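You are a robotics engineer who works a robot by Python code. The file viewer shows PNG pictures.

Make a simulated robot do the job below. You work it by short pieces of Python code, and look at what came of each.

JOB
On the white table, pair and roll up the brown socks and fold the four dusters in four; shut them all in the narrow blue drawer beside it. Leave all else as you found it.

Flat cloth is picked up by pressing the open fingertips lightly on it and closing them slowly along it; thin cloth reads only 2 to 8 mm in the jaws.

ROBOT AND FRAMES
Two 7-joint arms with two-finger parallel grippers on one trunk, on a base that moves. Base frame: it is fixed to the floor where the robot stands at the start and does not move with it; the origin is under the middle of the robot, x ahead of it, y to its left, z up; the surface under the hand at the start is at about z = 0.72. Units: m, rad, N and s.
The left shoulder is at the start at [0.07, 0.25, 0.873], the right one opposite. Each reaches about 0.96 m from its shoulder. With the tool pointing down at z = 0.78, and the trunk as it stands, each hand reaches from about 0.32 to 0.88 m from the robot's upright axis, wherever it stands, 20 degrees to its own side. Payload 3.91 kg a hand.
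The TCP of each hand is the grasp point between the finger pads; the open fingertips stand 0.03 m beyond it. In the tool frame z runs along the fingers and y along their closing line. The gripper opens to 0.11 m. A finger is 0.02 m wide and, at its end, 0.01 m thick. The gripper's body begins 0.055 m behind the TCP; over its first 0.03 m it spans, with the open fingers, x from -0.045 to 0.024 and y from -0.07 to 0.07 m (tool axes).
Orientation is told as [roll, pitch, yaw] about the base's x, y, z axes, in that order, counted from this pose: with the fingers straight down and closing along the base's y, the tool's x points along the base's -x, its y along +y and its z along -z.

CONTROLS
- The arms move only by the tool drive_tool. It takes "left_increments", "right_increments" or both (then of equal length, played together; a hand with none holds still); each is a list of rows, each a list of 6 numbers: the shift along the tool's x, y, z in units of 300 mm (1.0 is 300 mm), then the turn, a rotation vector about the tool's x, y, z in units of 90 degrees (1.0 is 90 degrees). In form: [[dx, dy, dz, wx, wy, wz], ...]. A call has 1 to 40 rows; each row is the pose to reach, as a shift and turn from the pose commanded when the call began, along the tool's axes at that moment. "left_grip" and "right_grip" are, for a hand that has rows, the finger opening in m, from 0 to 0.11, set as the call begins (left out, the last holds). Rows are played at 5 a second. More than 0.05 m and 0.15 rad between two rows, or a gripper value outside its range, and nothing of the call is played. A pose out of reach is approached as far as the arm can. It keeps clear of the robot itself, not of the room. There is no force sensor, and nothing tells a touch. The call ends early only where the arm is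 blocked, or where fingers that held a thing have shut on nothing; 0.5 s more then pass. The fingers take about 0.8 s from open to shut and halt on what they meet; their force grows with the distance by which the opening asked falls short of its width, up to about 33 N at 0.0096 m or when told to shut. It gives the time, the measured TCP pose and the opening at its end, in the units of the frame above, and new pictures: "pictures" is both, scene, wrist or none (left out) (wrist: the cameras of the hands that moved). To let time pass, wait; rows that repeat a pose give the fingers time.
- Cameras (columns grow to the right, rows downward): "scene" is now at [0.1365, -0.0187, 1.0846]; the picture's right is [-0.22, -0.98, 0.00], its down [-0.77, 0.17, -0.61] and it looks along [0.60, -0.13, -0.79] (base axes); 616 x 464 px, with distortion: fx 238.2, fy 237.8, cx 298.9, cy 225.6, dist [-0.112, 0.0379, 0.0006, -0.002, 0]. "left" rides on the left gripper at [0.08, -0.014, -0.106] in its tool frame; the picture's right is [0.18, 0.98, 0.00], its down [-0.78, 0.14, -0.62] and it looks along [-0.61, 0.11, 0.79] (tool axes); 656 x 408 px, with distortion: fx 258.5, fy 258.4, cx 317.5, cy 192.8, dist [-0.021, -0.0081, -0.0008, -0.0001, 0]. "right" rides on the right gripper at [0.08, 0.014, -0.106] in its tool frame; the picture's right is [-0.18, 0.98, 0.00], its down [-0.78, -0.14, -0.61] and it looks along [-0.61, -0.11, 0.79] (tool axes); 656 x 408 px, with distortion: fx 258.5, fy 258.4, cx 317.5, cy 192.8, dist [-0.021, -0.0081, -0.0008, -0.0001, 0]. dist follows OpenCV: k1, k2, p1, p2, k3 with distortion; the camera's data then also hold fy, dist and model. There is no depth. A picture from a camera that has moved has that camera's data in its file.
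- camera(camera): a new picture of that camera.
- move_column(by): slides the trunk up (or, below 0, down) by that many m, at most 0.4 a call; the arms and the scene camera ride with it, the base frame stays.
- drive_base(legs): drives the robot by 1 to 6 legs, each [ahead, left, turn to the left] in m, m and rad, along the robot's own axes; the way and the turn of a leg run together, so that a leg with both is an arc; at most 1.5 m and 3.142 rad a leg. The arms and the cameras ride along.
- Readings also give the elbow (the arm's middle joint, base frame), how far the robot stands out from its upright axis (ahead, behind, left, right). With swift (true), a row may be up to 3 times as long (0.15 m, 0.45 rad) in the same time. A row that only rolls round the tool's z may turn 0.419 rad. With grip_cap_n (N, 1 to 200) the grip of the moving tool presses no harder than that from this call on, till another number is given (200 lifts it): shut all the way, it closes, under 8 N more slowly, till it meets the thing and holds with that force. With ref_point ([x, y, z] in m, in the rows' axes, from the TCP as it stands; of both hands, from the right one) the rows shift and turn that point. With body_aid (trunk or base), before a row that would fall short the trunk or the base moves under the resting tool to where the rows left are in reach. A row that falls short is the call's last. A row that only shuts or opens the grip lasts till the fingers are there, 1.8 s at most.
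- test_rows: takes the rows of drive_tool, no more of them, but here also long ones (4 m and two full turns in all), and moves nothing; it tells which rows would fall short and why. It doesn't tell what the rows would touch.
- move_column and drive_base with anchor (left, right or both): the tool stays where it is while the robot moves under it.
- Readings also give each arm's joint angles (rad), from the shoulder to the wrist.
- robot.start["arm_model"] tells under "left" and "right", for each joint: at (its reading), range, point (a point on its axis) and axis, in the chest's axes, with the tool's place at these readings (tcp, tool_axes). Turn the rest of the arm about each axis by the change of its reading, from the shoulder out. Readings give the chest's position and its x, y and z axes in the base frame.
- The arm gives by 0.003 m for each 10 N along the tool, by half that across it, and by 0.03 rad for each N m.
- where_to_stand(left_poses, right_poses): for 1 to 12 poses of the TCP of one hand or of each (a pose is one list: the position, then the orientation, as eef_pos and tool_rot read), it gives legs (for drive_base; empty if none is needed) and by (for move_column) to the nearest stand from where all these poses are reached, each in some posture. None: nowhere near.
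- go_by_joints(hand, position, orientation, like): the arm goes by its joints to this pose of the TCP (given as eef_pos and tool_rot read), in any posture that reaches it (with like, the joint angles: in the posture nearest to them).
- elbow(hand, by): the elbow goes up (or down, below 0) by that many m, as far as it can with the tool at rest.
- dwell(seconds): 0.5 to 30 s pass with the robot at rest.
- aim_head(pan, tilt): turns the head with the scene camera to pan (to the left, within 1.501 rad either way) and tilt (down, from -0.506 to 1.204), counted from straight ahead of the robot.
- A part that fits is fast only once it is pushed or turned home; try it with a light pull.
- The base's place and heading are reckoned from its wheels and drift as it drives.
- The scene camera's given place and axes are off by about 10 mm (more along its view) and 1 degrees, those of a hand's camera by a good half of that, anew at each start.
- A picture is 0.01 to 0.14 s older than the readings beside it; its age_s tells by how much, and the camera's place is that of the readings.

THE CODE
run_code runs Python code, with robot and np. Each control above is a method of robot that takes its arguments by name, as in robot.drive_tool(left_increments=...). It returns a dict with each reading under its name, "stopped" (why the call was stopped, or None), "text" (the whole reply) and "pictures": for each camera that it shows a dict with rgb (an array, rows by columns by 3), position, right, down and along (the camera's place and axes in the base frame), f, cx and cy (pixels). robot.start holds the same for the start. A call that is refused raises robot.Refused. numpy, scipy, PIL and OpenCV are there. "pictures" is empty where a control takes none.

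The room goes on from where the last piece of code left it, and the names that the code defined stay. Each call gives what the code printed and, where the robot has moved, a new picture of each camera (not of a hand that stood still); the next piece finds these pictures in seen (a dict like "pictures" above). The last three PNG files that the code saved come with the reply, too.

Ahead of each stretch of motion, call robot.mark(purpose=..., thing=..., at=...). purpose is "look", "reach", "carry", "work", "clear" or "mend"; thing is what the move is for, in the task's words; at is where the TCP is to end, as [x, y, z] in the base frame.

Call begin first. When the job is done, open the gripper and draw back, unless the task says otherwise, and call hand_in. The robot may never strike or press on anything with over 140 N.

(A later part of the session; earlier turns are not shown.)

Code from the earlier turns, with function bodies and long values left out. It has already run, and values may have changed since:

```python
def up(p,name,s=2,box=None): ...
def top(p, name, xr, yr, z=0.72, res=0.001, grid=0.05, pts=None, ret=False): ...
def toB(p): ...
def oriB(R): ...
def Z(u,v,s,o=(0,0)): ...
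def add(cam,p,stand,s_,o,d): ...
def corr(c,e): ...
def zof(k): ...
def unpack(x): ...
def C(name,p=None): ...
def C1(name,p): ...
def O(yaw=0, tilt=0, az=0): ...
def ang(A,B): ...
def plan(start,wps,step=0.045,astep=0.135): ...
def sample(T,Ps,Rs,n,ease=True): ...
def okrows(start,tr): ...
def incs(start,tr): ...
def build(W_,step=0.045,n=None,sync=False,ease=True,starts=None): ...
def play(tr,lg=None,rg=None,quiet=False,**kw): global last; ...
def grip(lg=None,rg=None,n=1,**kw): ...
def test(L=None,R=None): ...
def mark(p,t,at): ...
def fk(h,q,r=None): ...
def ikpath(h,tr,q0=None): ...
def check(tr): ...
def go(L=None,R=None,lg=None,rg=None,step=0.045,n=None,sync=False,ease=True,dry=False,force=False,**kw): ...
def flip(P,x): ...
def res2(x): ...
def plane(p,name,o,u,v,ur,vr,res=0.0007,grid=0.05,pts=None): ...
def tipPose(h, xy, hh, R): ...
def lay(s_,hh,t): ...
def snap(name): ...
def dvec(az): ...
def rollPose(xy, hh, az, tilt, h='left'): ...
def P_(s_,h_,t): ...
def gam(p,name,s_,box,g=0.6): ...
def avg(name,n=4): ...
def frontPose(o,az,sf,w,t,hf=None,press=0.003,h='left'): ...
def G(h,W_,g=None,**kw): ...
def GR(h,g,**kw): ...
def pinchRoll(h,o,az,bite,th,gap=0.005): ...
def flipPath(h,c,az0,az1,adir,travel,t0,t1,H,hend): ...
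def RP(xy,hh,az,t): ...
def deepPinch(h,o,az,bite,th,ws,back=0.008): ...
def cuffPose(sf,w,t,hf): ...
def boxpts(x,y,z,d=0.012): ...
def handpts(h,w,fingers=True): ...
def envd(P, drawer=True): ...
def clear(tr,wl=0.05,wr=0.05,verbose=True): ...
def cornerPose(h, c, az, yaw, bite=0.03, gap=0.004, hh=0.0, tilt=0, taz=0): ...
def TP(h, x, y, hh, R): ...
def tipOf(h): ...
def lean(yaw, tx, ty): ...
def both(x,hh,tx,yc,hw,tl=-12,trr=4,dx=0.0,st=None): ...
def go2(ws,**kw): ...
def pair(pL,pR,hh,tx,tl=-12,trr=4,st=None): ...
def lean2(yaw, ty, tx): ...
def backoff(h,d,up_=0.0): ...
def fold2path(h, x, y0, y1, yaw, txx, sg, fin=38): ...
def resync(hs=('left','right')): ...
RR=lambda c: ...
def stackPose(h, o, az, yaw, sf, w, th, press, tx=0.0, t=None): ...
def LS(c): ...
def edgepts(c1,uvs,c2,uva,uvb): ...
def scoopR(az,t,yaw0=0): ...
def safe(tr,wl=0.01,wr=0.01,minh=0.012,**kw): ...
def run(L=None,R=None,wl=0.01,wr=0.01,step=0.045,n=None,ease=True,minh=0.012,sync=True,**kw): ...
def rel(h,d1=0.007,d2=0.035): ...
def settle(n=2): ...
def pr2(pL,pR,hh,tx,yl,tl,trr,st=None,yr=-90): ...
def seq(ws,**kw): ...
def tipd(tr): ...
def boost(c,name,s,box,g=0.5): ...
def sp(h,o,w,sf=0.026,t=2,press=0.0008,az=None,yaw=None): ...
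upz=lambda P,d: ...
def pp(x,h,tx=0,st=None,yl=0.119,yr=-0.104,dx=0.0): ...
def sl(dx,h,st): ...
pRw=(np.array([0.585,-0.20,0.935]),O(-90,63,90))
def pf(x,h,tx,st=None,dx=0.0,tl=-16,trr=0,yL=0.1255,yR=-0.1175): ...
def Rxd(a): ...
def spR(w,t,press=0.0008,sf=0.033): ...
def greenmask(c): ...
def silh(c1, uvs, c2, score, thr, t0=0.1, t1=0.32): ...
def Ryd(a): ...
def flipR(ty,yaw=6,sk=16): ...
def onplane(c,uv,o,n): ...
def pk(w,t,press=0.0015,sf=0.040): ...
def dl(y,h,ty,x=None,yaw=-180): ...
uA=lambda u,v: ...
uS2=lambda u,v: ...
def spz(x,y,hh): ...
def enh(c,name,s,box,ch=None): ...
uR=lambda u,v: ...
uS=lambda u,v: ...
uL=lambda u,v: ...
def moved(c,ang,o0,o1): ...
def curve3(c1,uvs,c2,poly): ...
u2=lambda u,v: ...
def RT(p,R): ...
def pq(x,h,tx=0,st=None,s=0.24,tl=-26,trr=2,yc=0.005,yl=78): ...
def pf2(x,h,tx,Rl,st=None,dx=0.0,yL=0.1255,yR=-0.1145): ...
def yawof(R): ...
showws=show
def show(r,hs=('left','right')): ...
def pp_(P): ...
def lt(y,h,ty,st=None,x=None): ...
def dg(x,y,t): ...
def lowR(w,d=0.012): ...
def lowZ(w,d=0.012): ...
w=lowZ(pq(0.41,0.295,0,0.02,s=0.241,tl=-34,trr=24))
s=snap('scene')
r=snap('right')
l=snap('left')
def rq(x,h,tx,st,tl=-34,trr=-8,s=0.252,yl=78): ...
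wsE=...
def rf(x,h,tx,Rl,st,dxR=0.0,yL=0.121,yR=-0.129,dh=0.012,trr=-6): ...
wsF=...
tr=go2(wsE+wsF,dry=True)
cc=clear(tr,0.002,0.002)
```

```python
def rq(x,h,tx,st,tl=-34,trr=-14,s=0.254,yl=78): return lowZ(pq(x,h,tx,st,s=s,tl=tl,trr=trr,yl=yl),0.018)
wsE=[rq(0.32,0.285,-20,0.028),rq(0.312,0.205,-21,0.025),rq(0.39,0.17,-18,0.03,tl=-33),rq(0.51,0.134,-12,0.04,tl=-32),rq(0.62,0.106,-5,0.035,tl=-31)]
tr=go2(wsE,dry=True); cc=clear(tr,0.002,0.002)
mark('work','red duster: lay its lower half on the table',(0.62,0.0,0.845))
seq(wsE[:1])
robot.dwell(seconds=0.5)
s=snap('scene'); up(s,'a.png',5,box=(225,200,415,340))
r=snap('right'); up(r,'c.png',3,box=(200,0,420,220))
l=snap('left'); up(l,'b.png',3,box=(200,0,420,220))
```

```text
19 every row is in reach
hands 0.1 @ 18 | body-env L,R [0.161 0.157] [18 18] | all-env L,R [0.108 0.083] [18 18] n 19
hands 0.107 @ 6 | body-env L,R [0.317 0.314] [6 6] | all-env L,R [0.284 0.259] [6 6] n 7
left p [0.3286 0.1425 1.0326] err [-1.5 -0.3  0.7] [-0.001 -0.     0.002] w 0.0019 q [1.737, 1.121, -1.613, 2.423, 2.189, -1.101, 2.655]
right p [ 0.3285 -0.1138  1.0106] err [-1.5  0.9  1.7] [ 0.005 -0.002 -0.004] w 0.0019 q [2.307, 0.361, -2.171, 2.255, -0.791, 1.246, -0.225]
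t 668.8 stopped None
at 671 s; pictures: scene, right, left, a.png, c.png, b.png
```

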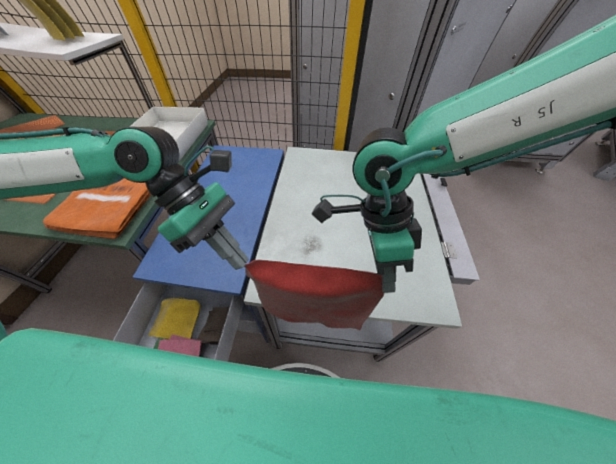

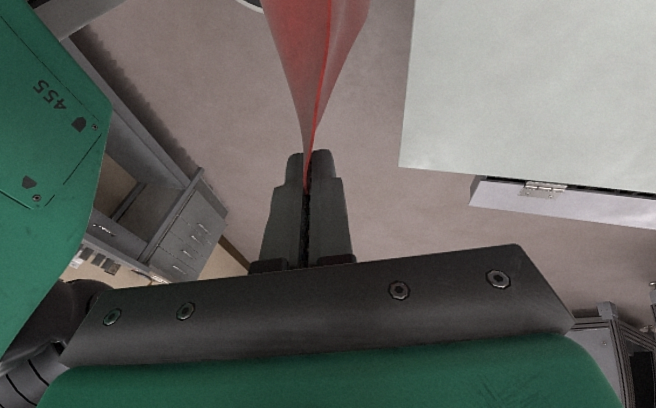

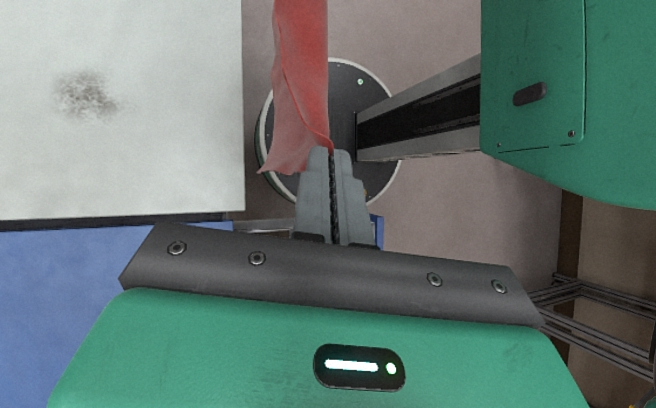

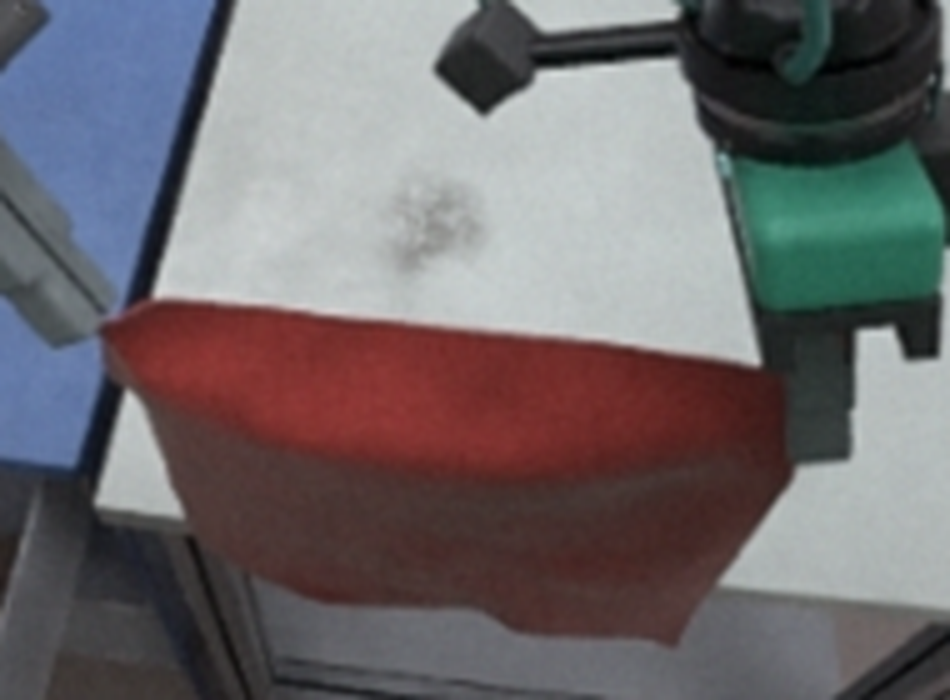

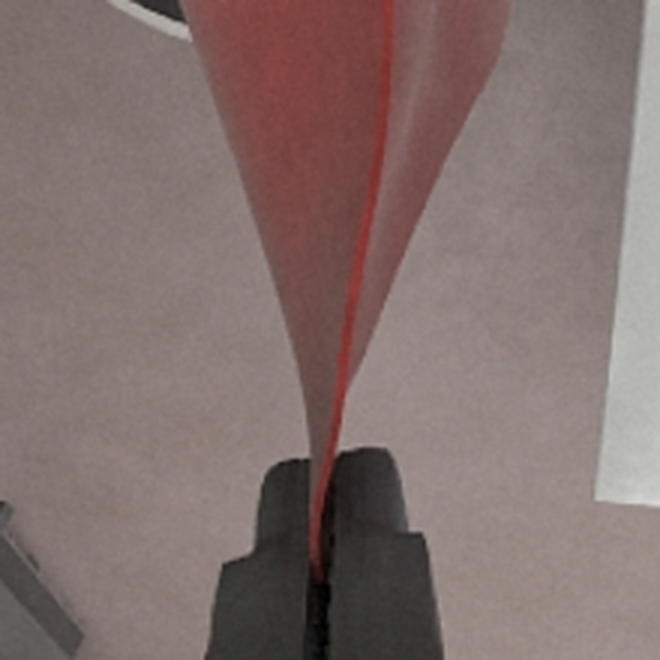

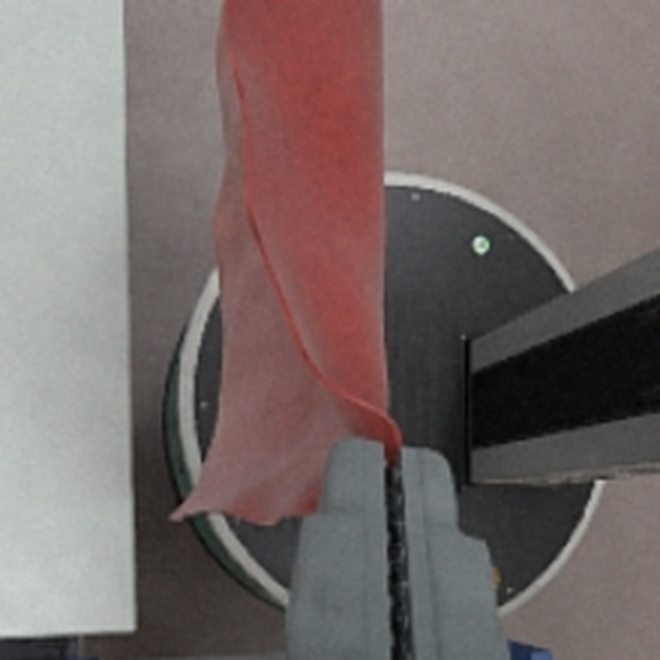

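```python
S_=0.26
wsE=[rq(0.308,0.205,-21,0.025,s=S_),rq(0.39,0.172,-18,0.03,tl=-33,s=S_),rq(0.51,0.136,-12,0.04,tl=-32,s=S_),rq(0.625,0.108,-5,0.035,tl=-31,s=S_)]
seq(wsE)
s=avg('scene',4); up(s,'a.png',5,box=(240,180,410,330))
top(s,'b.png',(0.34,0.70),(-0.2,0.2),z=0.716,res=0.0005,grid=0.02)
```

```text
hands 0.105 @ 13 | body-env L,R [0.163 0.159] [13 13] | all-env L,R [0.11  0.085] [13 13] n 14
left p [0.6272 0.1442 0.8576] err [-1.7 -0.2  0.5] [-0.002 -0.002  0.002] w 0.0019 q [1.452, 0.726, -1.703, 1.555, 1.96, -1.033, 2.051]
right p [ 0.6267 -0.1169  0.8361] err [-0.8  0.9  2.6] [-0.003 -0.001 -0.006] w 0.0019 q [1.763, 0.258, -2.197, 1.435, -1.326, 1.293, -0.518]
t 674.5 stopped None
at 675 s; pictures: scene, right, left, a.png, b.png
```

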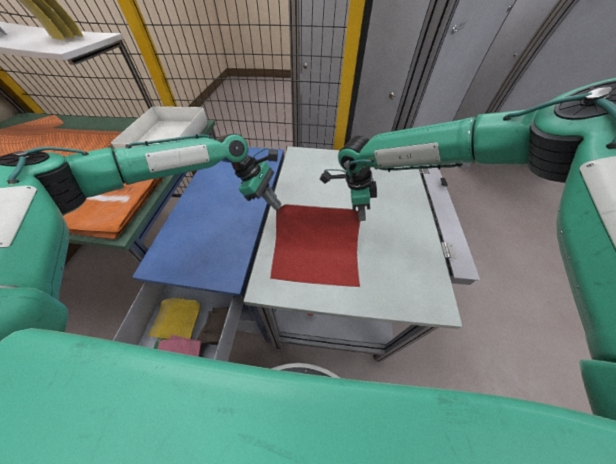

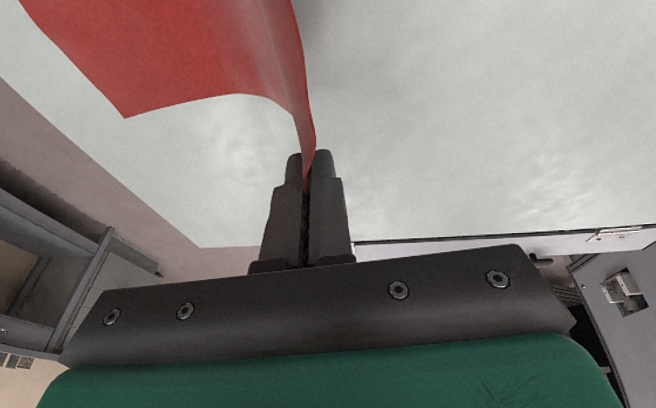

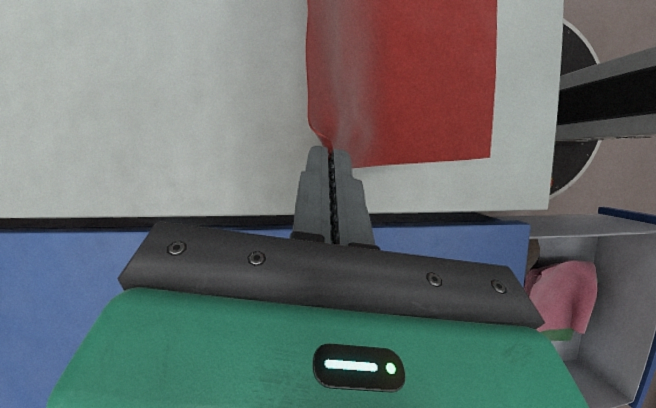

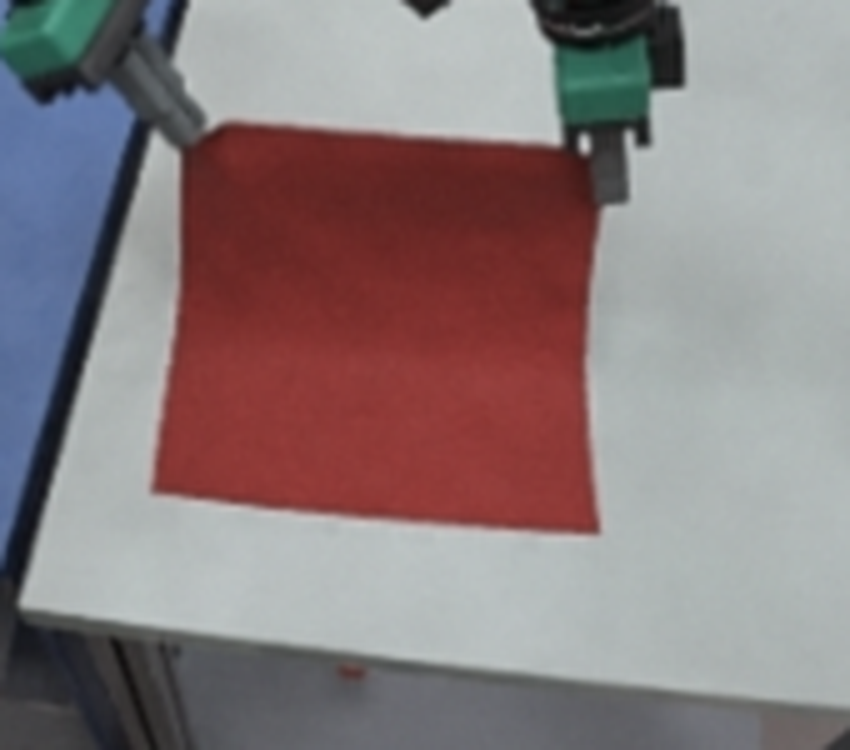

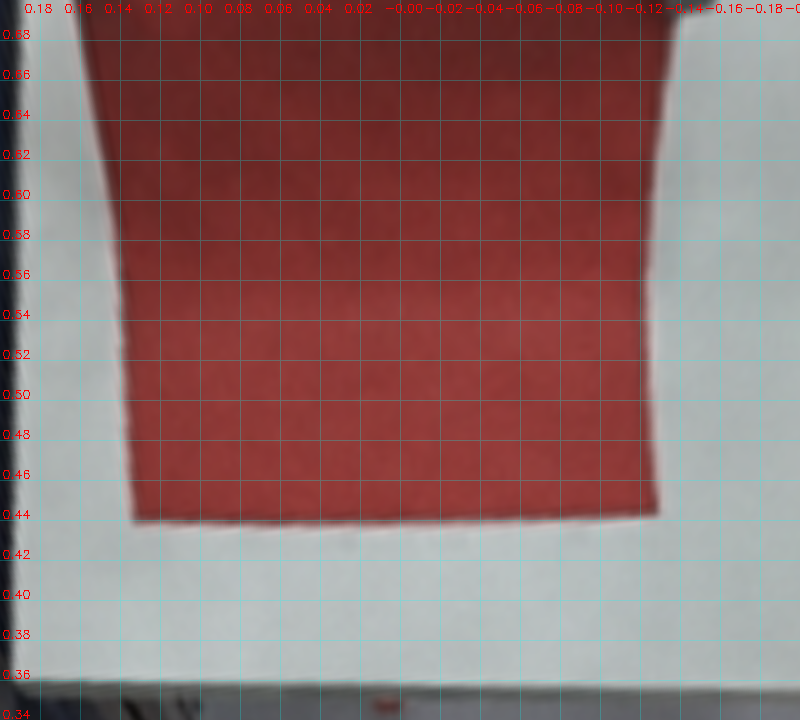

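```python
def rf(x,h,tx,Rl,st,dxR=0.0,yL=0.126,yR=-0.131,dh=0.012,trr=-12):
    return (TP('left',x,yL,h,Rl)+(st,),TP('right',x+dxR,yR,h-dh,lean(-90,tx,trr))+(st,))
wsF=[rf(0.572,0.117,3,lean(74,3,-30),0.035,0.002,dh=0.018,yL=0.131,yR=-0.128),
     rf(0.525,0.10,13,lean(68,13,-28),0.03,0.006,dh=0.015),
     rf(0.487,0.061,24,O(59,33,308),0.025,0.011,dh=0.009,trr=-10),
     rf(0.464,0.016,31,O(50,36,315),0.02,0.017,dh=0.001,trr=-8)]
tr=go2(wsF,dry=True); cc=clear(tr,0.016,0.016); print(tipd(tr))
mark('work','red duster: first fold',(0.455,0.0,0.76))
seq(wsF)
s=avg('scene',4); up(s,'a.png',5,box=(240,200,410,340))
l=avg('left',3); up(l,'b.png',2); r=avg('right',3); up(r,'c.png',2)
```

```text
10 every row is in reach
hands 0.088 @ 6 | body-env L,R [0.049 0.047] [9 9] | all-env L,R [0.012 0.003] [9 9] n 10
[0.26, 0.26, 0.259, 0.258, 0.257, 0.257, 0.257, 0.257, 0.257, 0.257]
hands 0.088 @ 6 | body-env L,R [0.049 0.047] [9 9] | all-env L,R [0.014 0.004] [9 9] n 10
left p [0.4508 0.1322 0.764 ] err [-2.3 -0.2  0.2] [ 0.002 -0.001  0.001] w 0.0019 q [1.222, 0.915, -1.908, 2.239, 0.461, -0.808, 2.616]
right p [ 0.4651 -0.1268  0.7569] err [-0.6  0.   1.9] [ 0.004 -0.005 -0.004] w 0.0019 q [1.576, 0.403, -2.295, 2.166, -2.498, 1.353, 0.564]
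t 676.9 stopped None
at 677 s; pictures: scene, right, left, a.png, b.png, c.png
```

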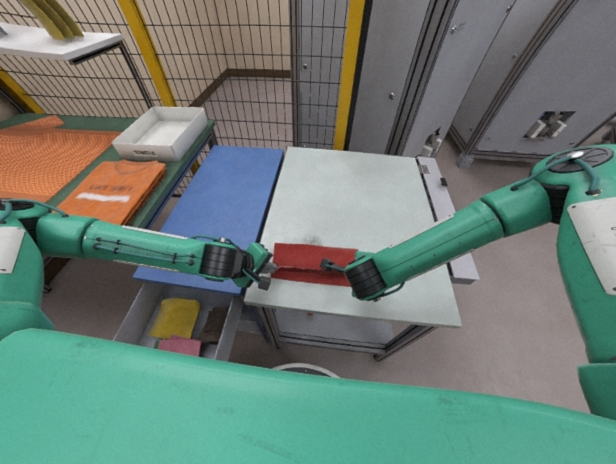

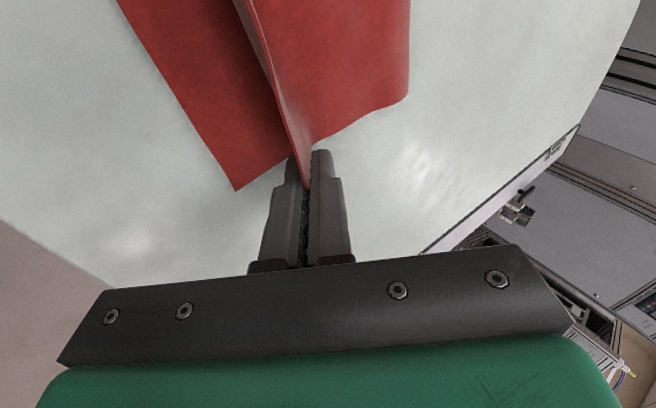

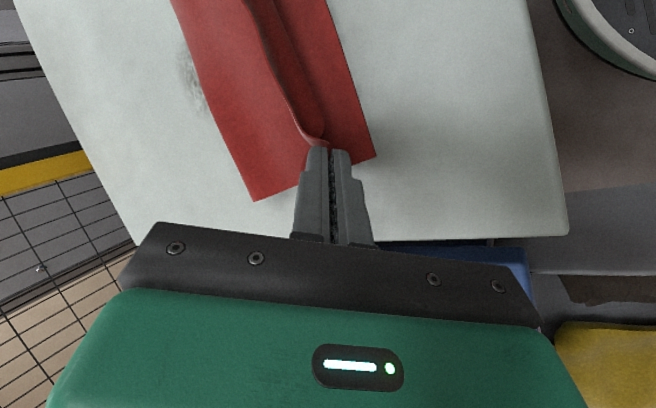

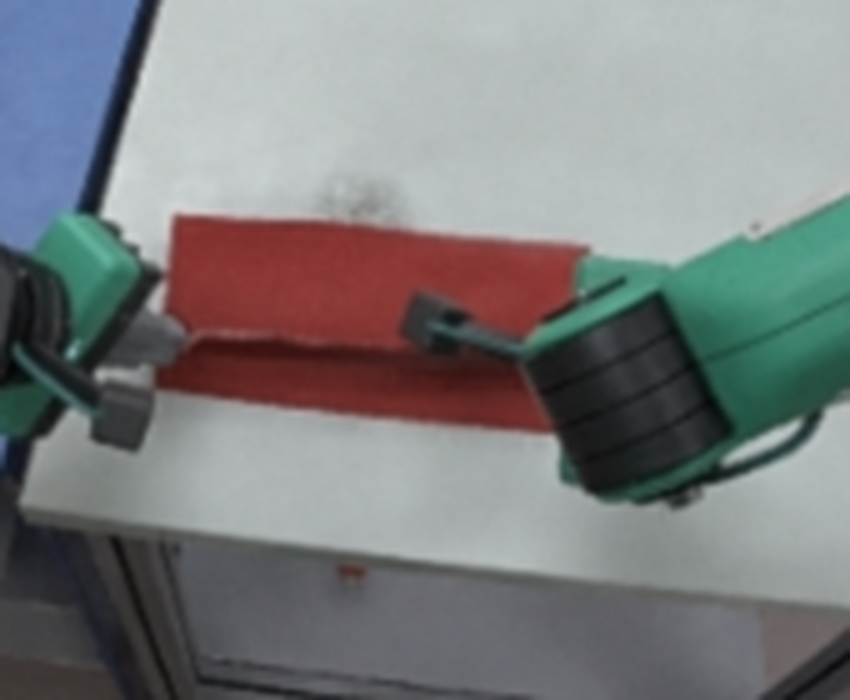

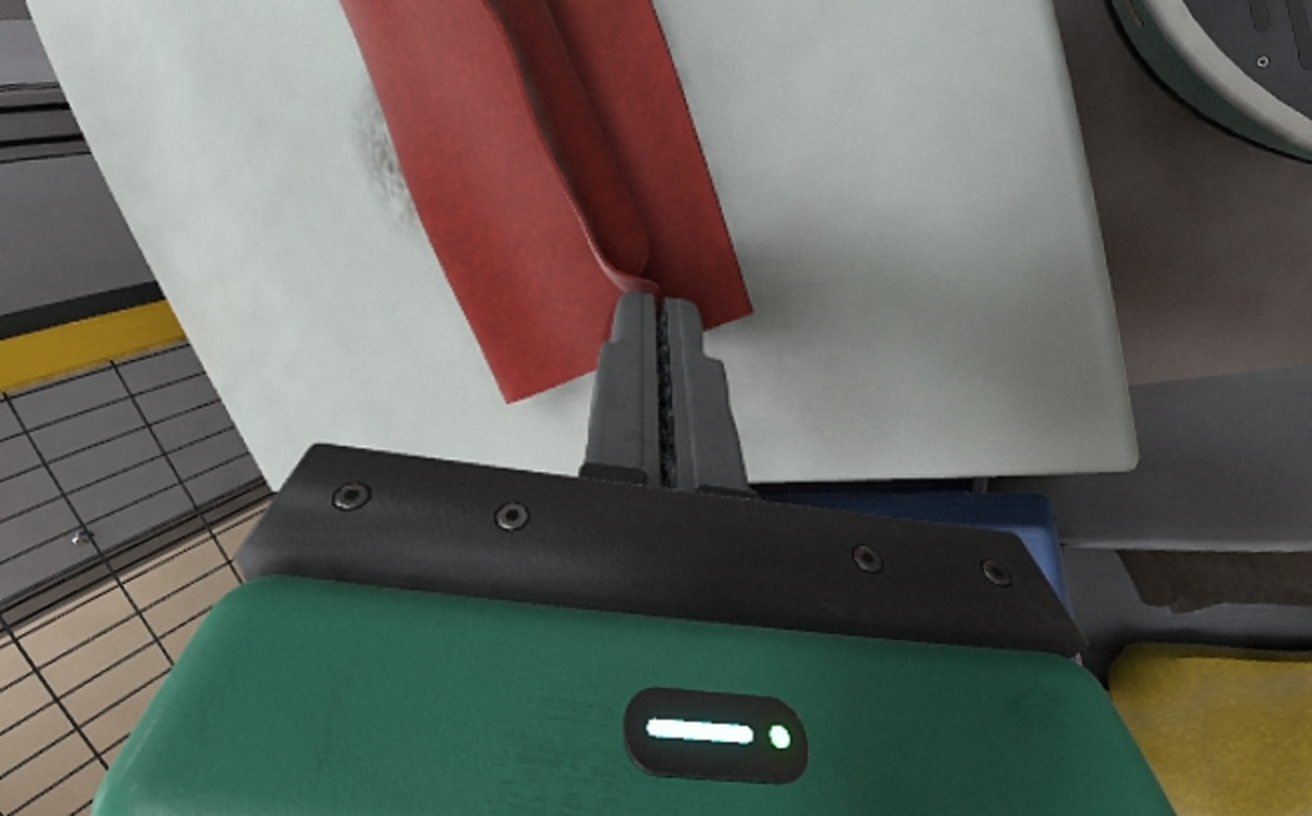

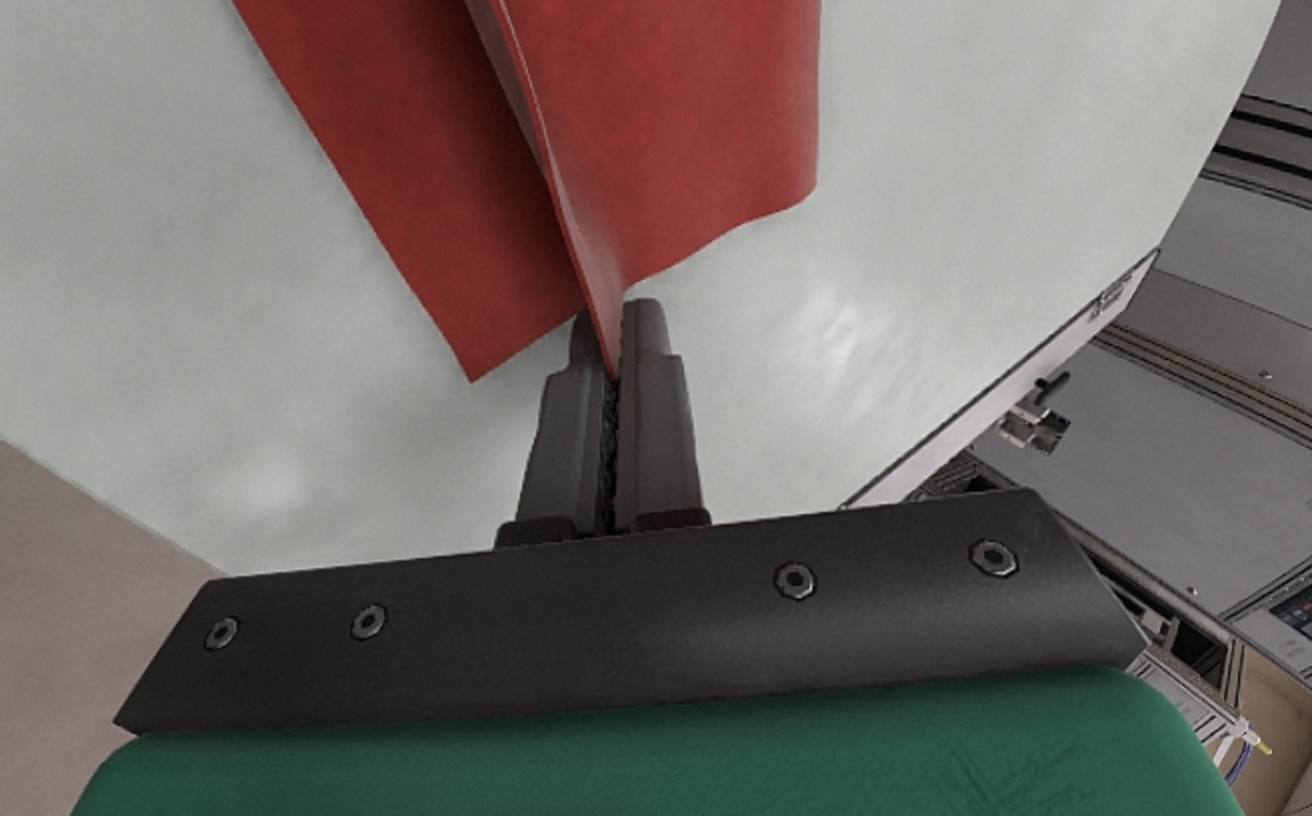

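```python
Lw=rel('left')+[TP('left',0.455,0.135,0.10,lean(28,12,-14))]
Rw=rel('right',0.008,0.04)+[pRw]
tr=go(L=Lw,R=Rw,dry=True); print(clear(tr,0.016,0.016)[:,0].min())
mark('clear','red duster',(0.45,0.135,0.85))
grip(lg=0.016,rg=0.016)
run(L=Lw,R=Rw,wl=0.016,wr=0.016)
s=avg('scene',5); up(s,'a.png',5,box=(240,200,410,340))
top(s,'b.png',(0.40,0.64),(-0.18,0.18),z=0.718,res=0.0004,grid=0.02)
```

```text
15 every row is in reach
hands 0.085 @ 3 | body-env L,R [0.05  0.048] [0 0] | all-env L,R [0.013 0.004] [0 0] n 15
0.08489328907378277
left p [0.4511 0.1318 0.7643] err [-2.  -0.7  0.5] [ 0.002  0.    -0.001] w 0.0159 q [1.225, 0.913, -1.909, 2.238, 0.466, -0.808, 2.613]
right p [ 0.465  -0.1271  0.7566] err [-0.7 -0.3  1.6] [ 0.004 -0.003 -0.003] w 0.0159 q [1.576, 0.403, -2.295, 2.164, -2.498, 1.351, 0.562]
t 677.8 stopped None
hands 0.091 @ 0 | body-env L,R [0.05  0.048] [0 0] | all-env L,R [0.013 0.004] [0 0] n 15
left p [0.4493 0.1344 0.8526] err [-1.3 -1.9  0.6] [ 0.003 -0.006 -0.002] w 0.0159 q [1.644, 0.817, -2.011, 2.279, 1.122, -0.993, 2.047]
right p [ 0.5831 -0.2002  0.9373] err [-1.9 -0.2  2.3] [ 0.003 -0.007 -0.001] w 0.0159 q [1.408, 1.037, -1.662, 1.717, -0.555, 0.846, -1.456]
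t 681.7 stopped None
at 682 s; pictures: scene, right, left, a.png, b.png
```

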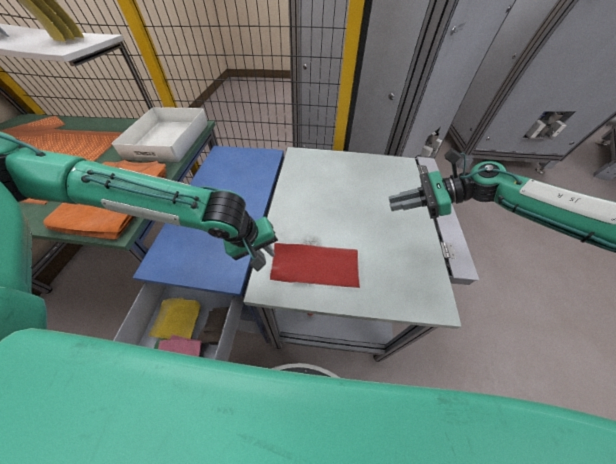

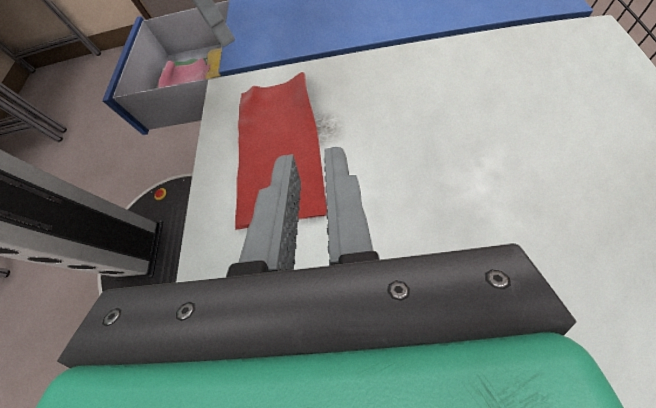

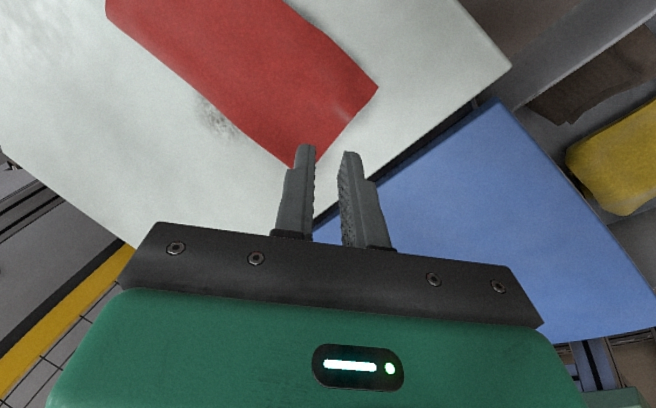

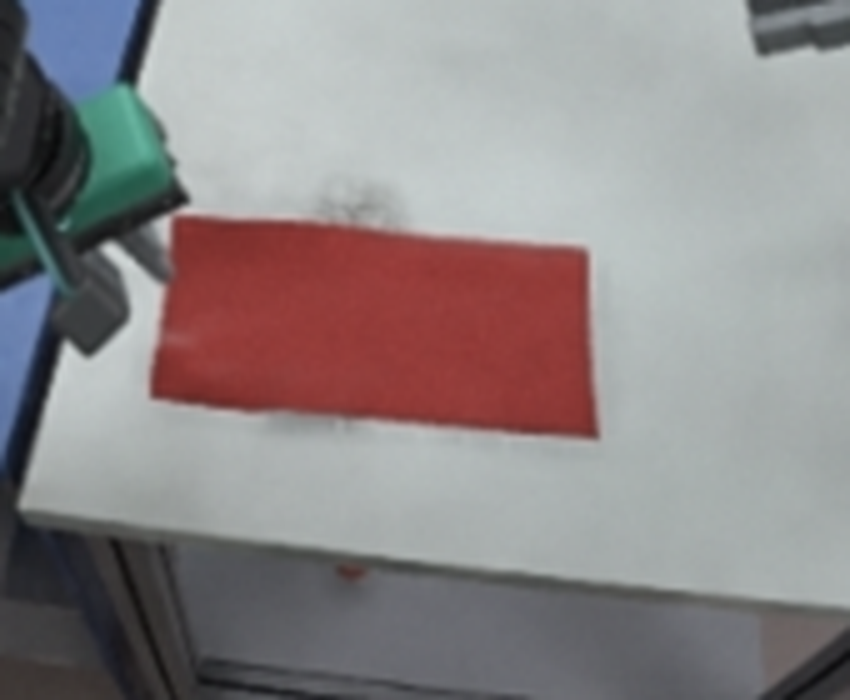

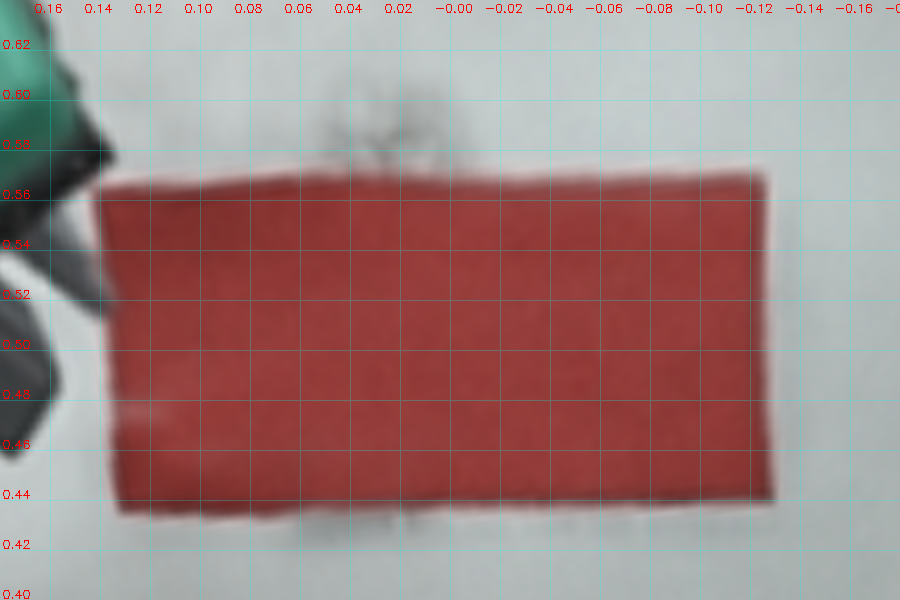

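```python
xm,ym=0.504,0.009
Rm=O(1.5,0,0); Rm2=Rxd(-0.2)@Rm
mark('reach','red duster: middle of the strip',(xm,ym,0.752))
run(L=[TP('left',0.49,0.05,0.07,O(8,0,0))+(0.04,),TP('left',xm,ym,0.025,Rm)+(0.02,),TP('left',xm,ym,0.007,Rm2)+(0.008,),TP('left',xm,ym,-0.002,Rm2)+(0.004,)],lg=0.058,wl=0.058,wr=0.016)
l=avg('left',3); up(l,'c.png',2)
mark('work','red duster: pinch the middle of the strip',(xm,ym,0.752))
grip(lg=0.0,grip_cap_n=7.5)
l=avg('left',3); up(l,'b.png',2)
s=avg('scene',4)
top(s,'a.png',(0.40,0.64),(-0.18,0.18),z=0.718,res=0.0004,grid=0.02)
```

```text
hands 0.119 @ 6 | body-env L,R [0.09  0.204] [11  0] | all-env L,R [0.005 0.196] [11  0] n 12
left p [0.5034 0.0015 0.7538] err [-2.2 -1.6  2.3] [ 0.002 -0.001 -0.   ] w 0.0577 q [1.532, 0.246, -2.054, 1.726, 1.44, -1.087, 1.546]
t 684.3 stopped None
left p [0.5038 0.0013 0.7537] err [-1.8 -1.8  2.2] [-0.002  0.004 -0.005] w 0.0056 q [1.529, 0.25, -2.049, 1.723, 1.443, -1.089, 1.536]
t 689.0 stopped None
at 689 s; pictures: scene, left, c.png, b.png, a.png
```

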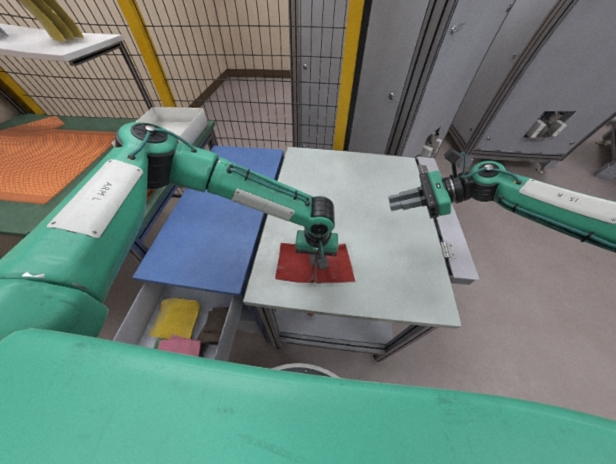

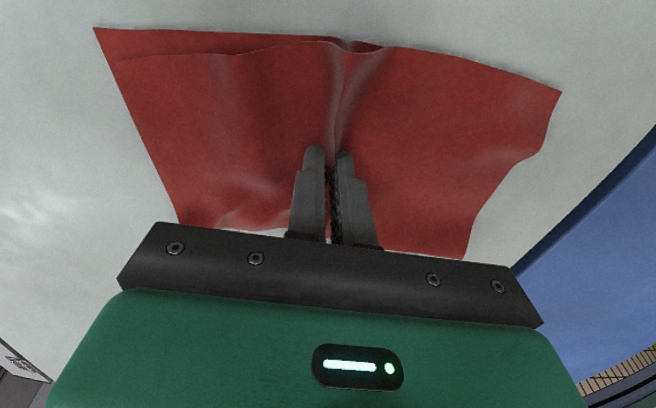

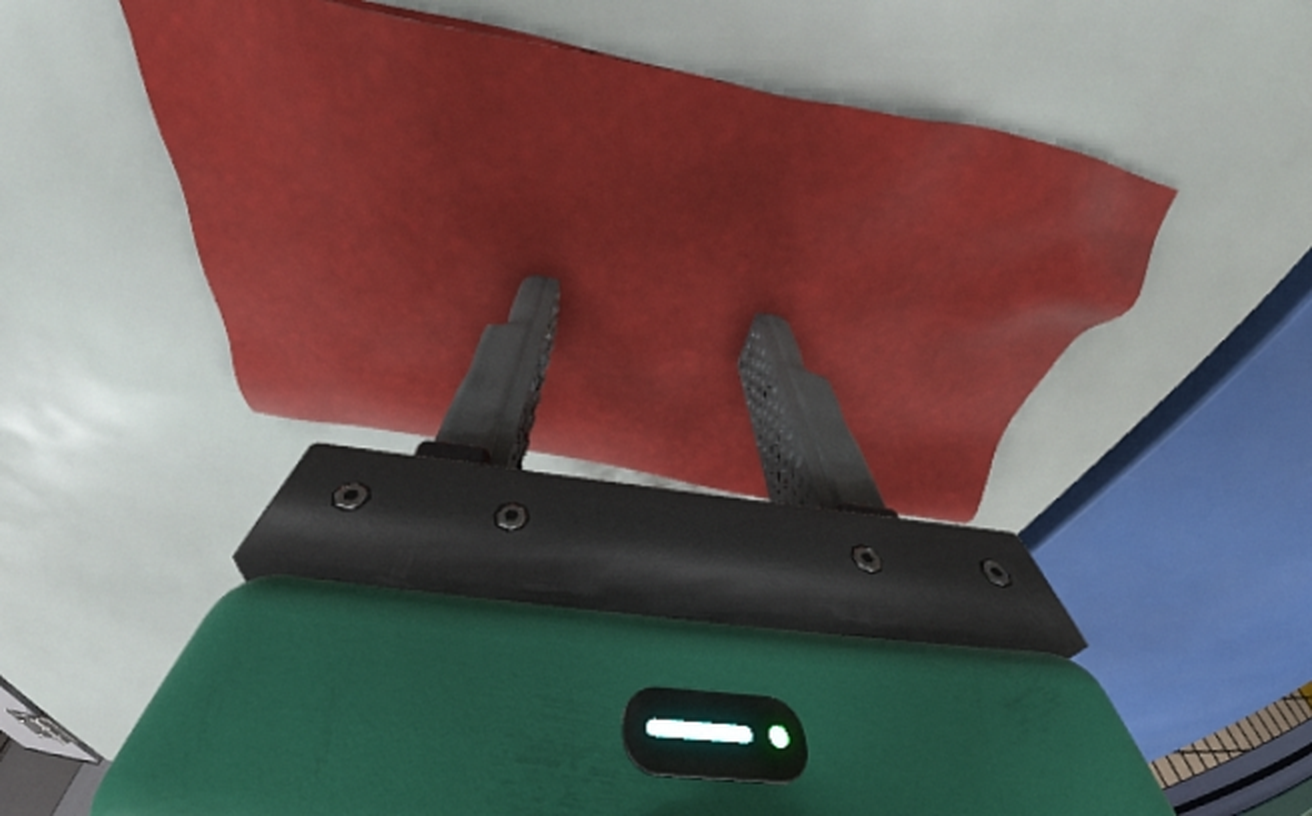

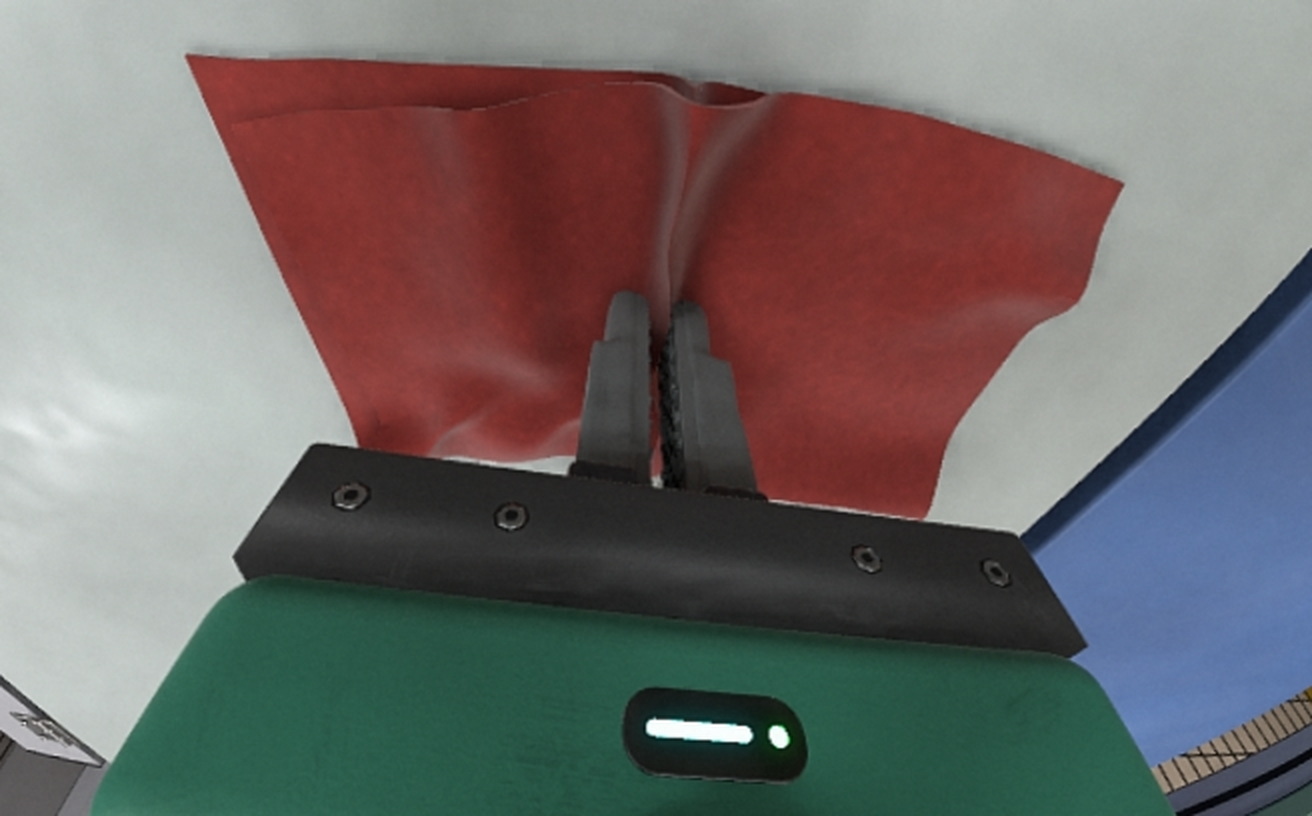

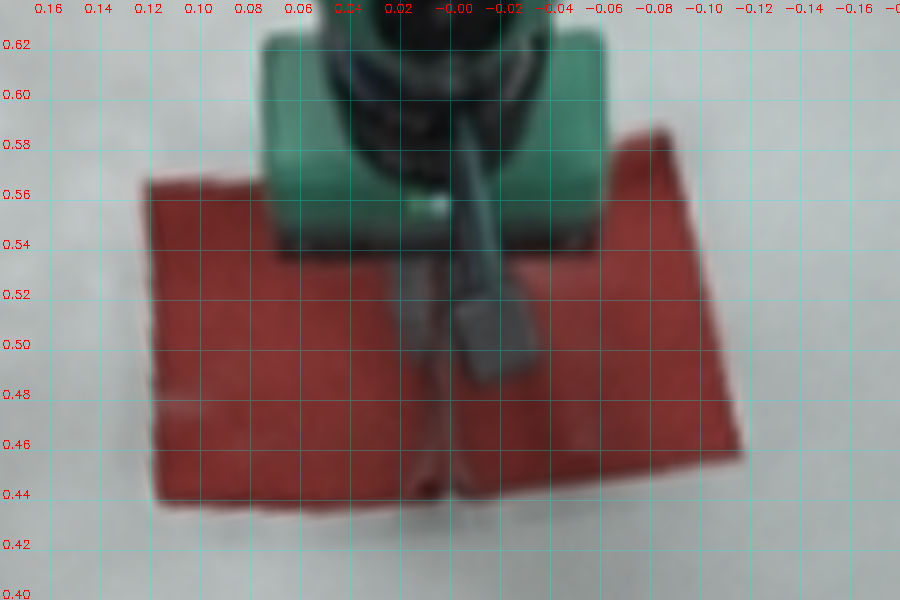

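```python
grip(lg=0.0,grip_cap_n=25)
mark('work','red duster: second fold',(xm,ym,0.89))
run(L=[TP('left',xm,ym,0.004,Rm2)+(0.003,),TP('left',xm,ym,0.02,Rm)+(0.012,),TP('left',xm,ym,0.06,Rm)+(0.02,)],wl=0.007,wr=0.016)
l=avg('left',3); up(l,'b.png',2)
s=avg('scene',4); up(s,'a.png',6,box=(260,200,380,320))
r=avg('right',3); up(r,'c.png',4,box=(170,20,400,240))
```

```text
left p [0.5036 0.0012 0.7537] err [-2.  -1.9  2.2] [ 0.001 -0.003 -0.005] w 0.0041 q [1.529, 0.248, -2.051, 1.728, 1.435, -1.089, 1.545]
t 689.3 stopped None
hands 0.109 @ 6 | body-env L,R [0.091 0.204] [0 0] | all-env L,R [0.006 0.196] [0 0] n 7
left p [0.504  0.0026 0.8136] err [-1.6 -0.4  0.1] [ 0.007 -0.004 -0.003] w 0.0041 q [1.613, 0.276, -1.997, 1.791, 1.508, -1.164, 1.545]
t 691.9 stopped None
at 692 s; pictures: scene, left, b.png, a.png, c.png
```

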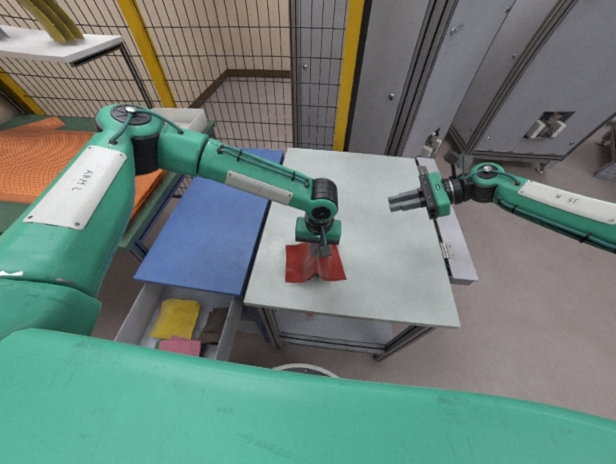

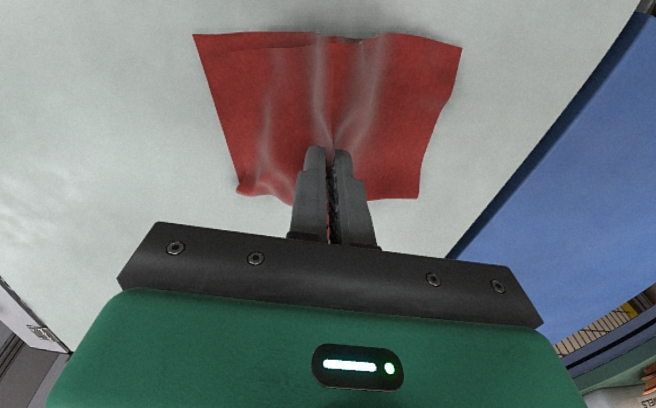

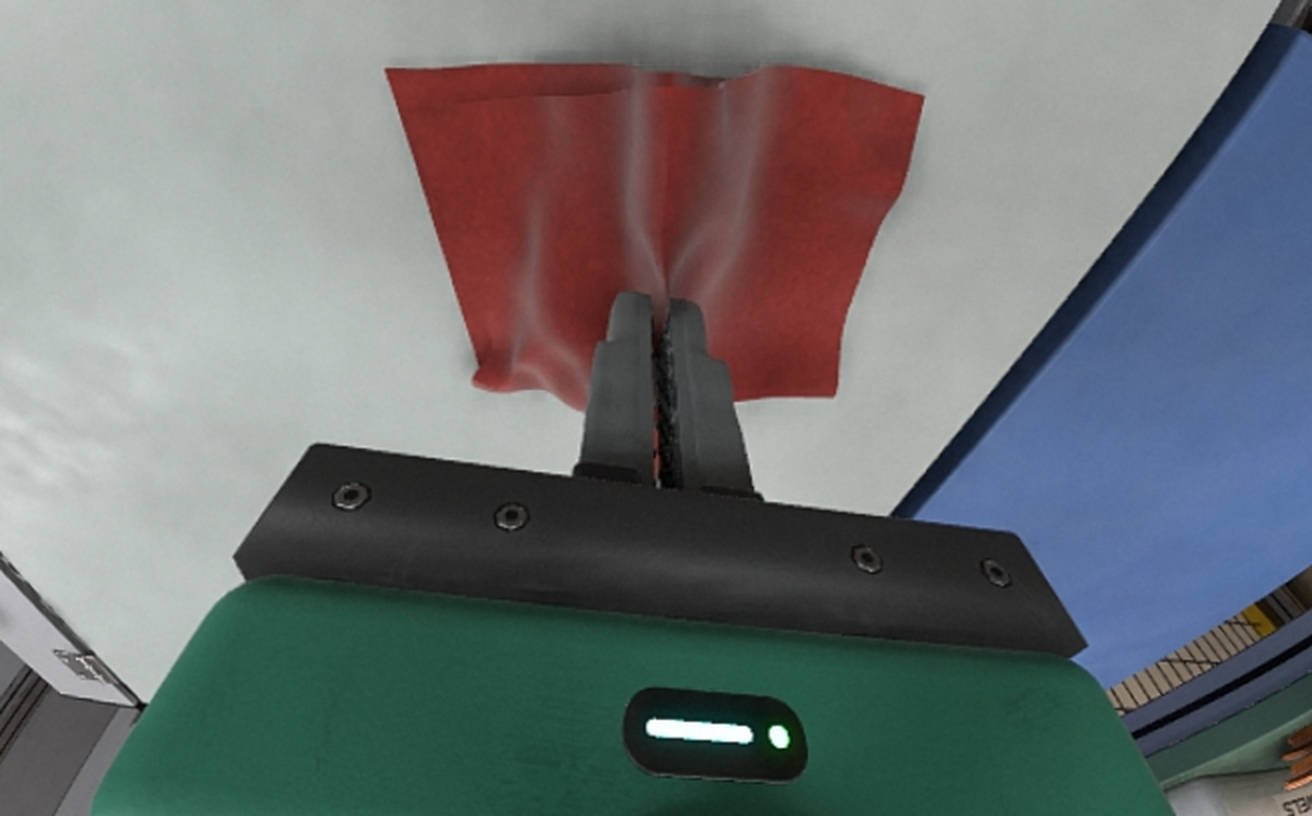

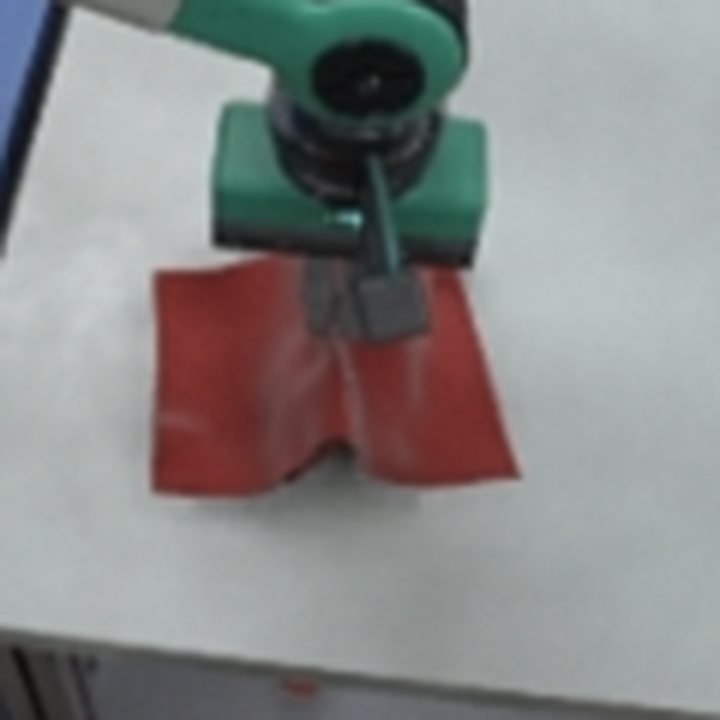

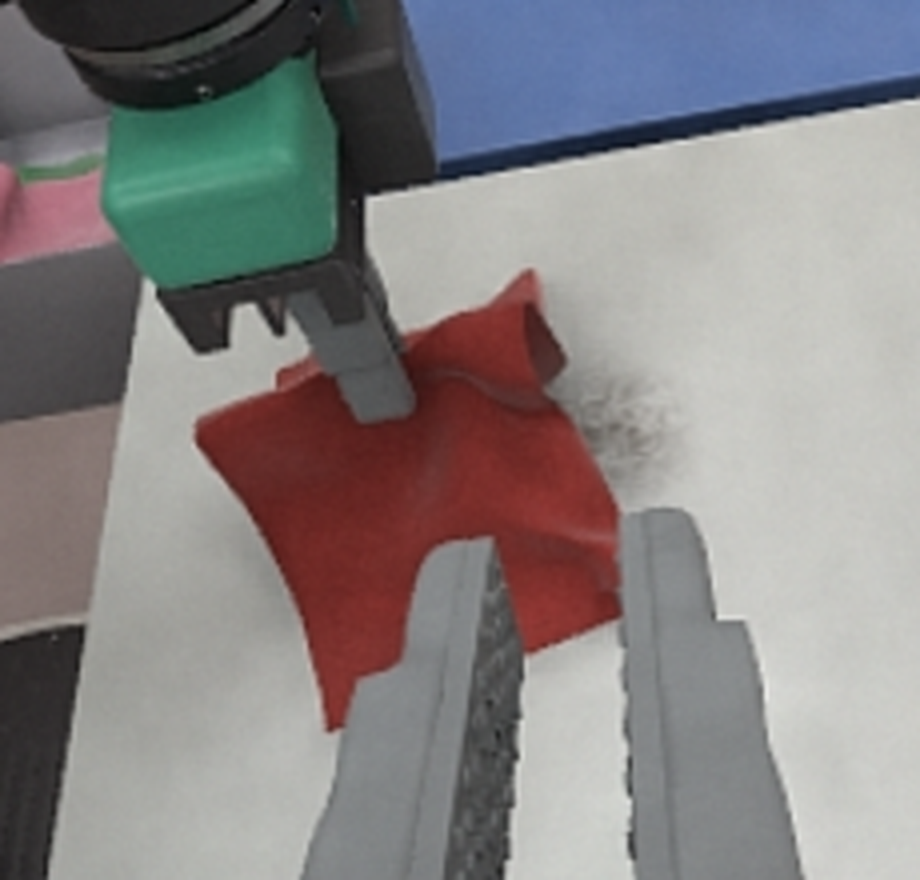

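```python
run(L=[TP('left',xm,ym,0.135,Rm)+(0.02,)],wl=0.007,wr=0.016,step=0.02)
robot.dwell(seconds=0.5)
l=snap('left'); up(l,'b.png',4,box=(220,0,440,220))
s=snap('scene'); up(s,'a.png',7,box=(270,200,370,310))
r=snap('right'); up(r,'c.png',5,box=(160,10,350,200))
```

```text
hands 0.104 @ 2 | body-env L,R [0.16  0.204] [0 0] | all-env L,R [0.075 0.196] [0 0] n 5
left p [0.5034 0.0021 0.889 ] err [-2.2 -0.9  0.5] [ 0.007 -0.004 -0.003] w 0.0041 q [1.719, 0.307, -1.913, 1.847, 1.621, -1.253, 1.529]
t 693.6 stopped None
at 696 s; pictures: scene, left, b.png, a.png, c.png
```

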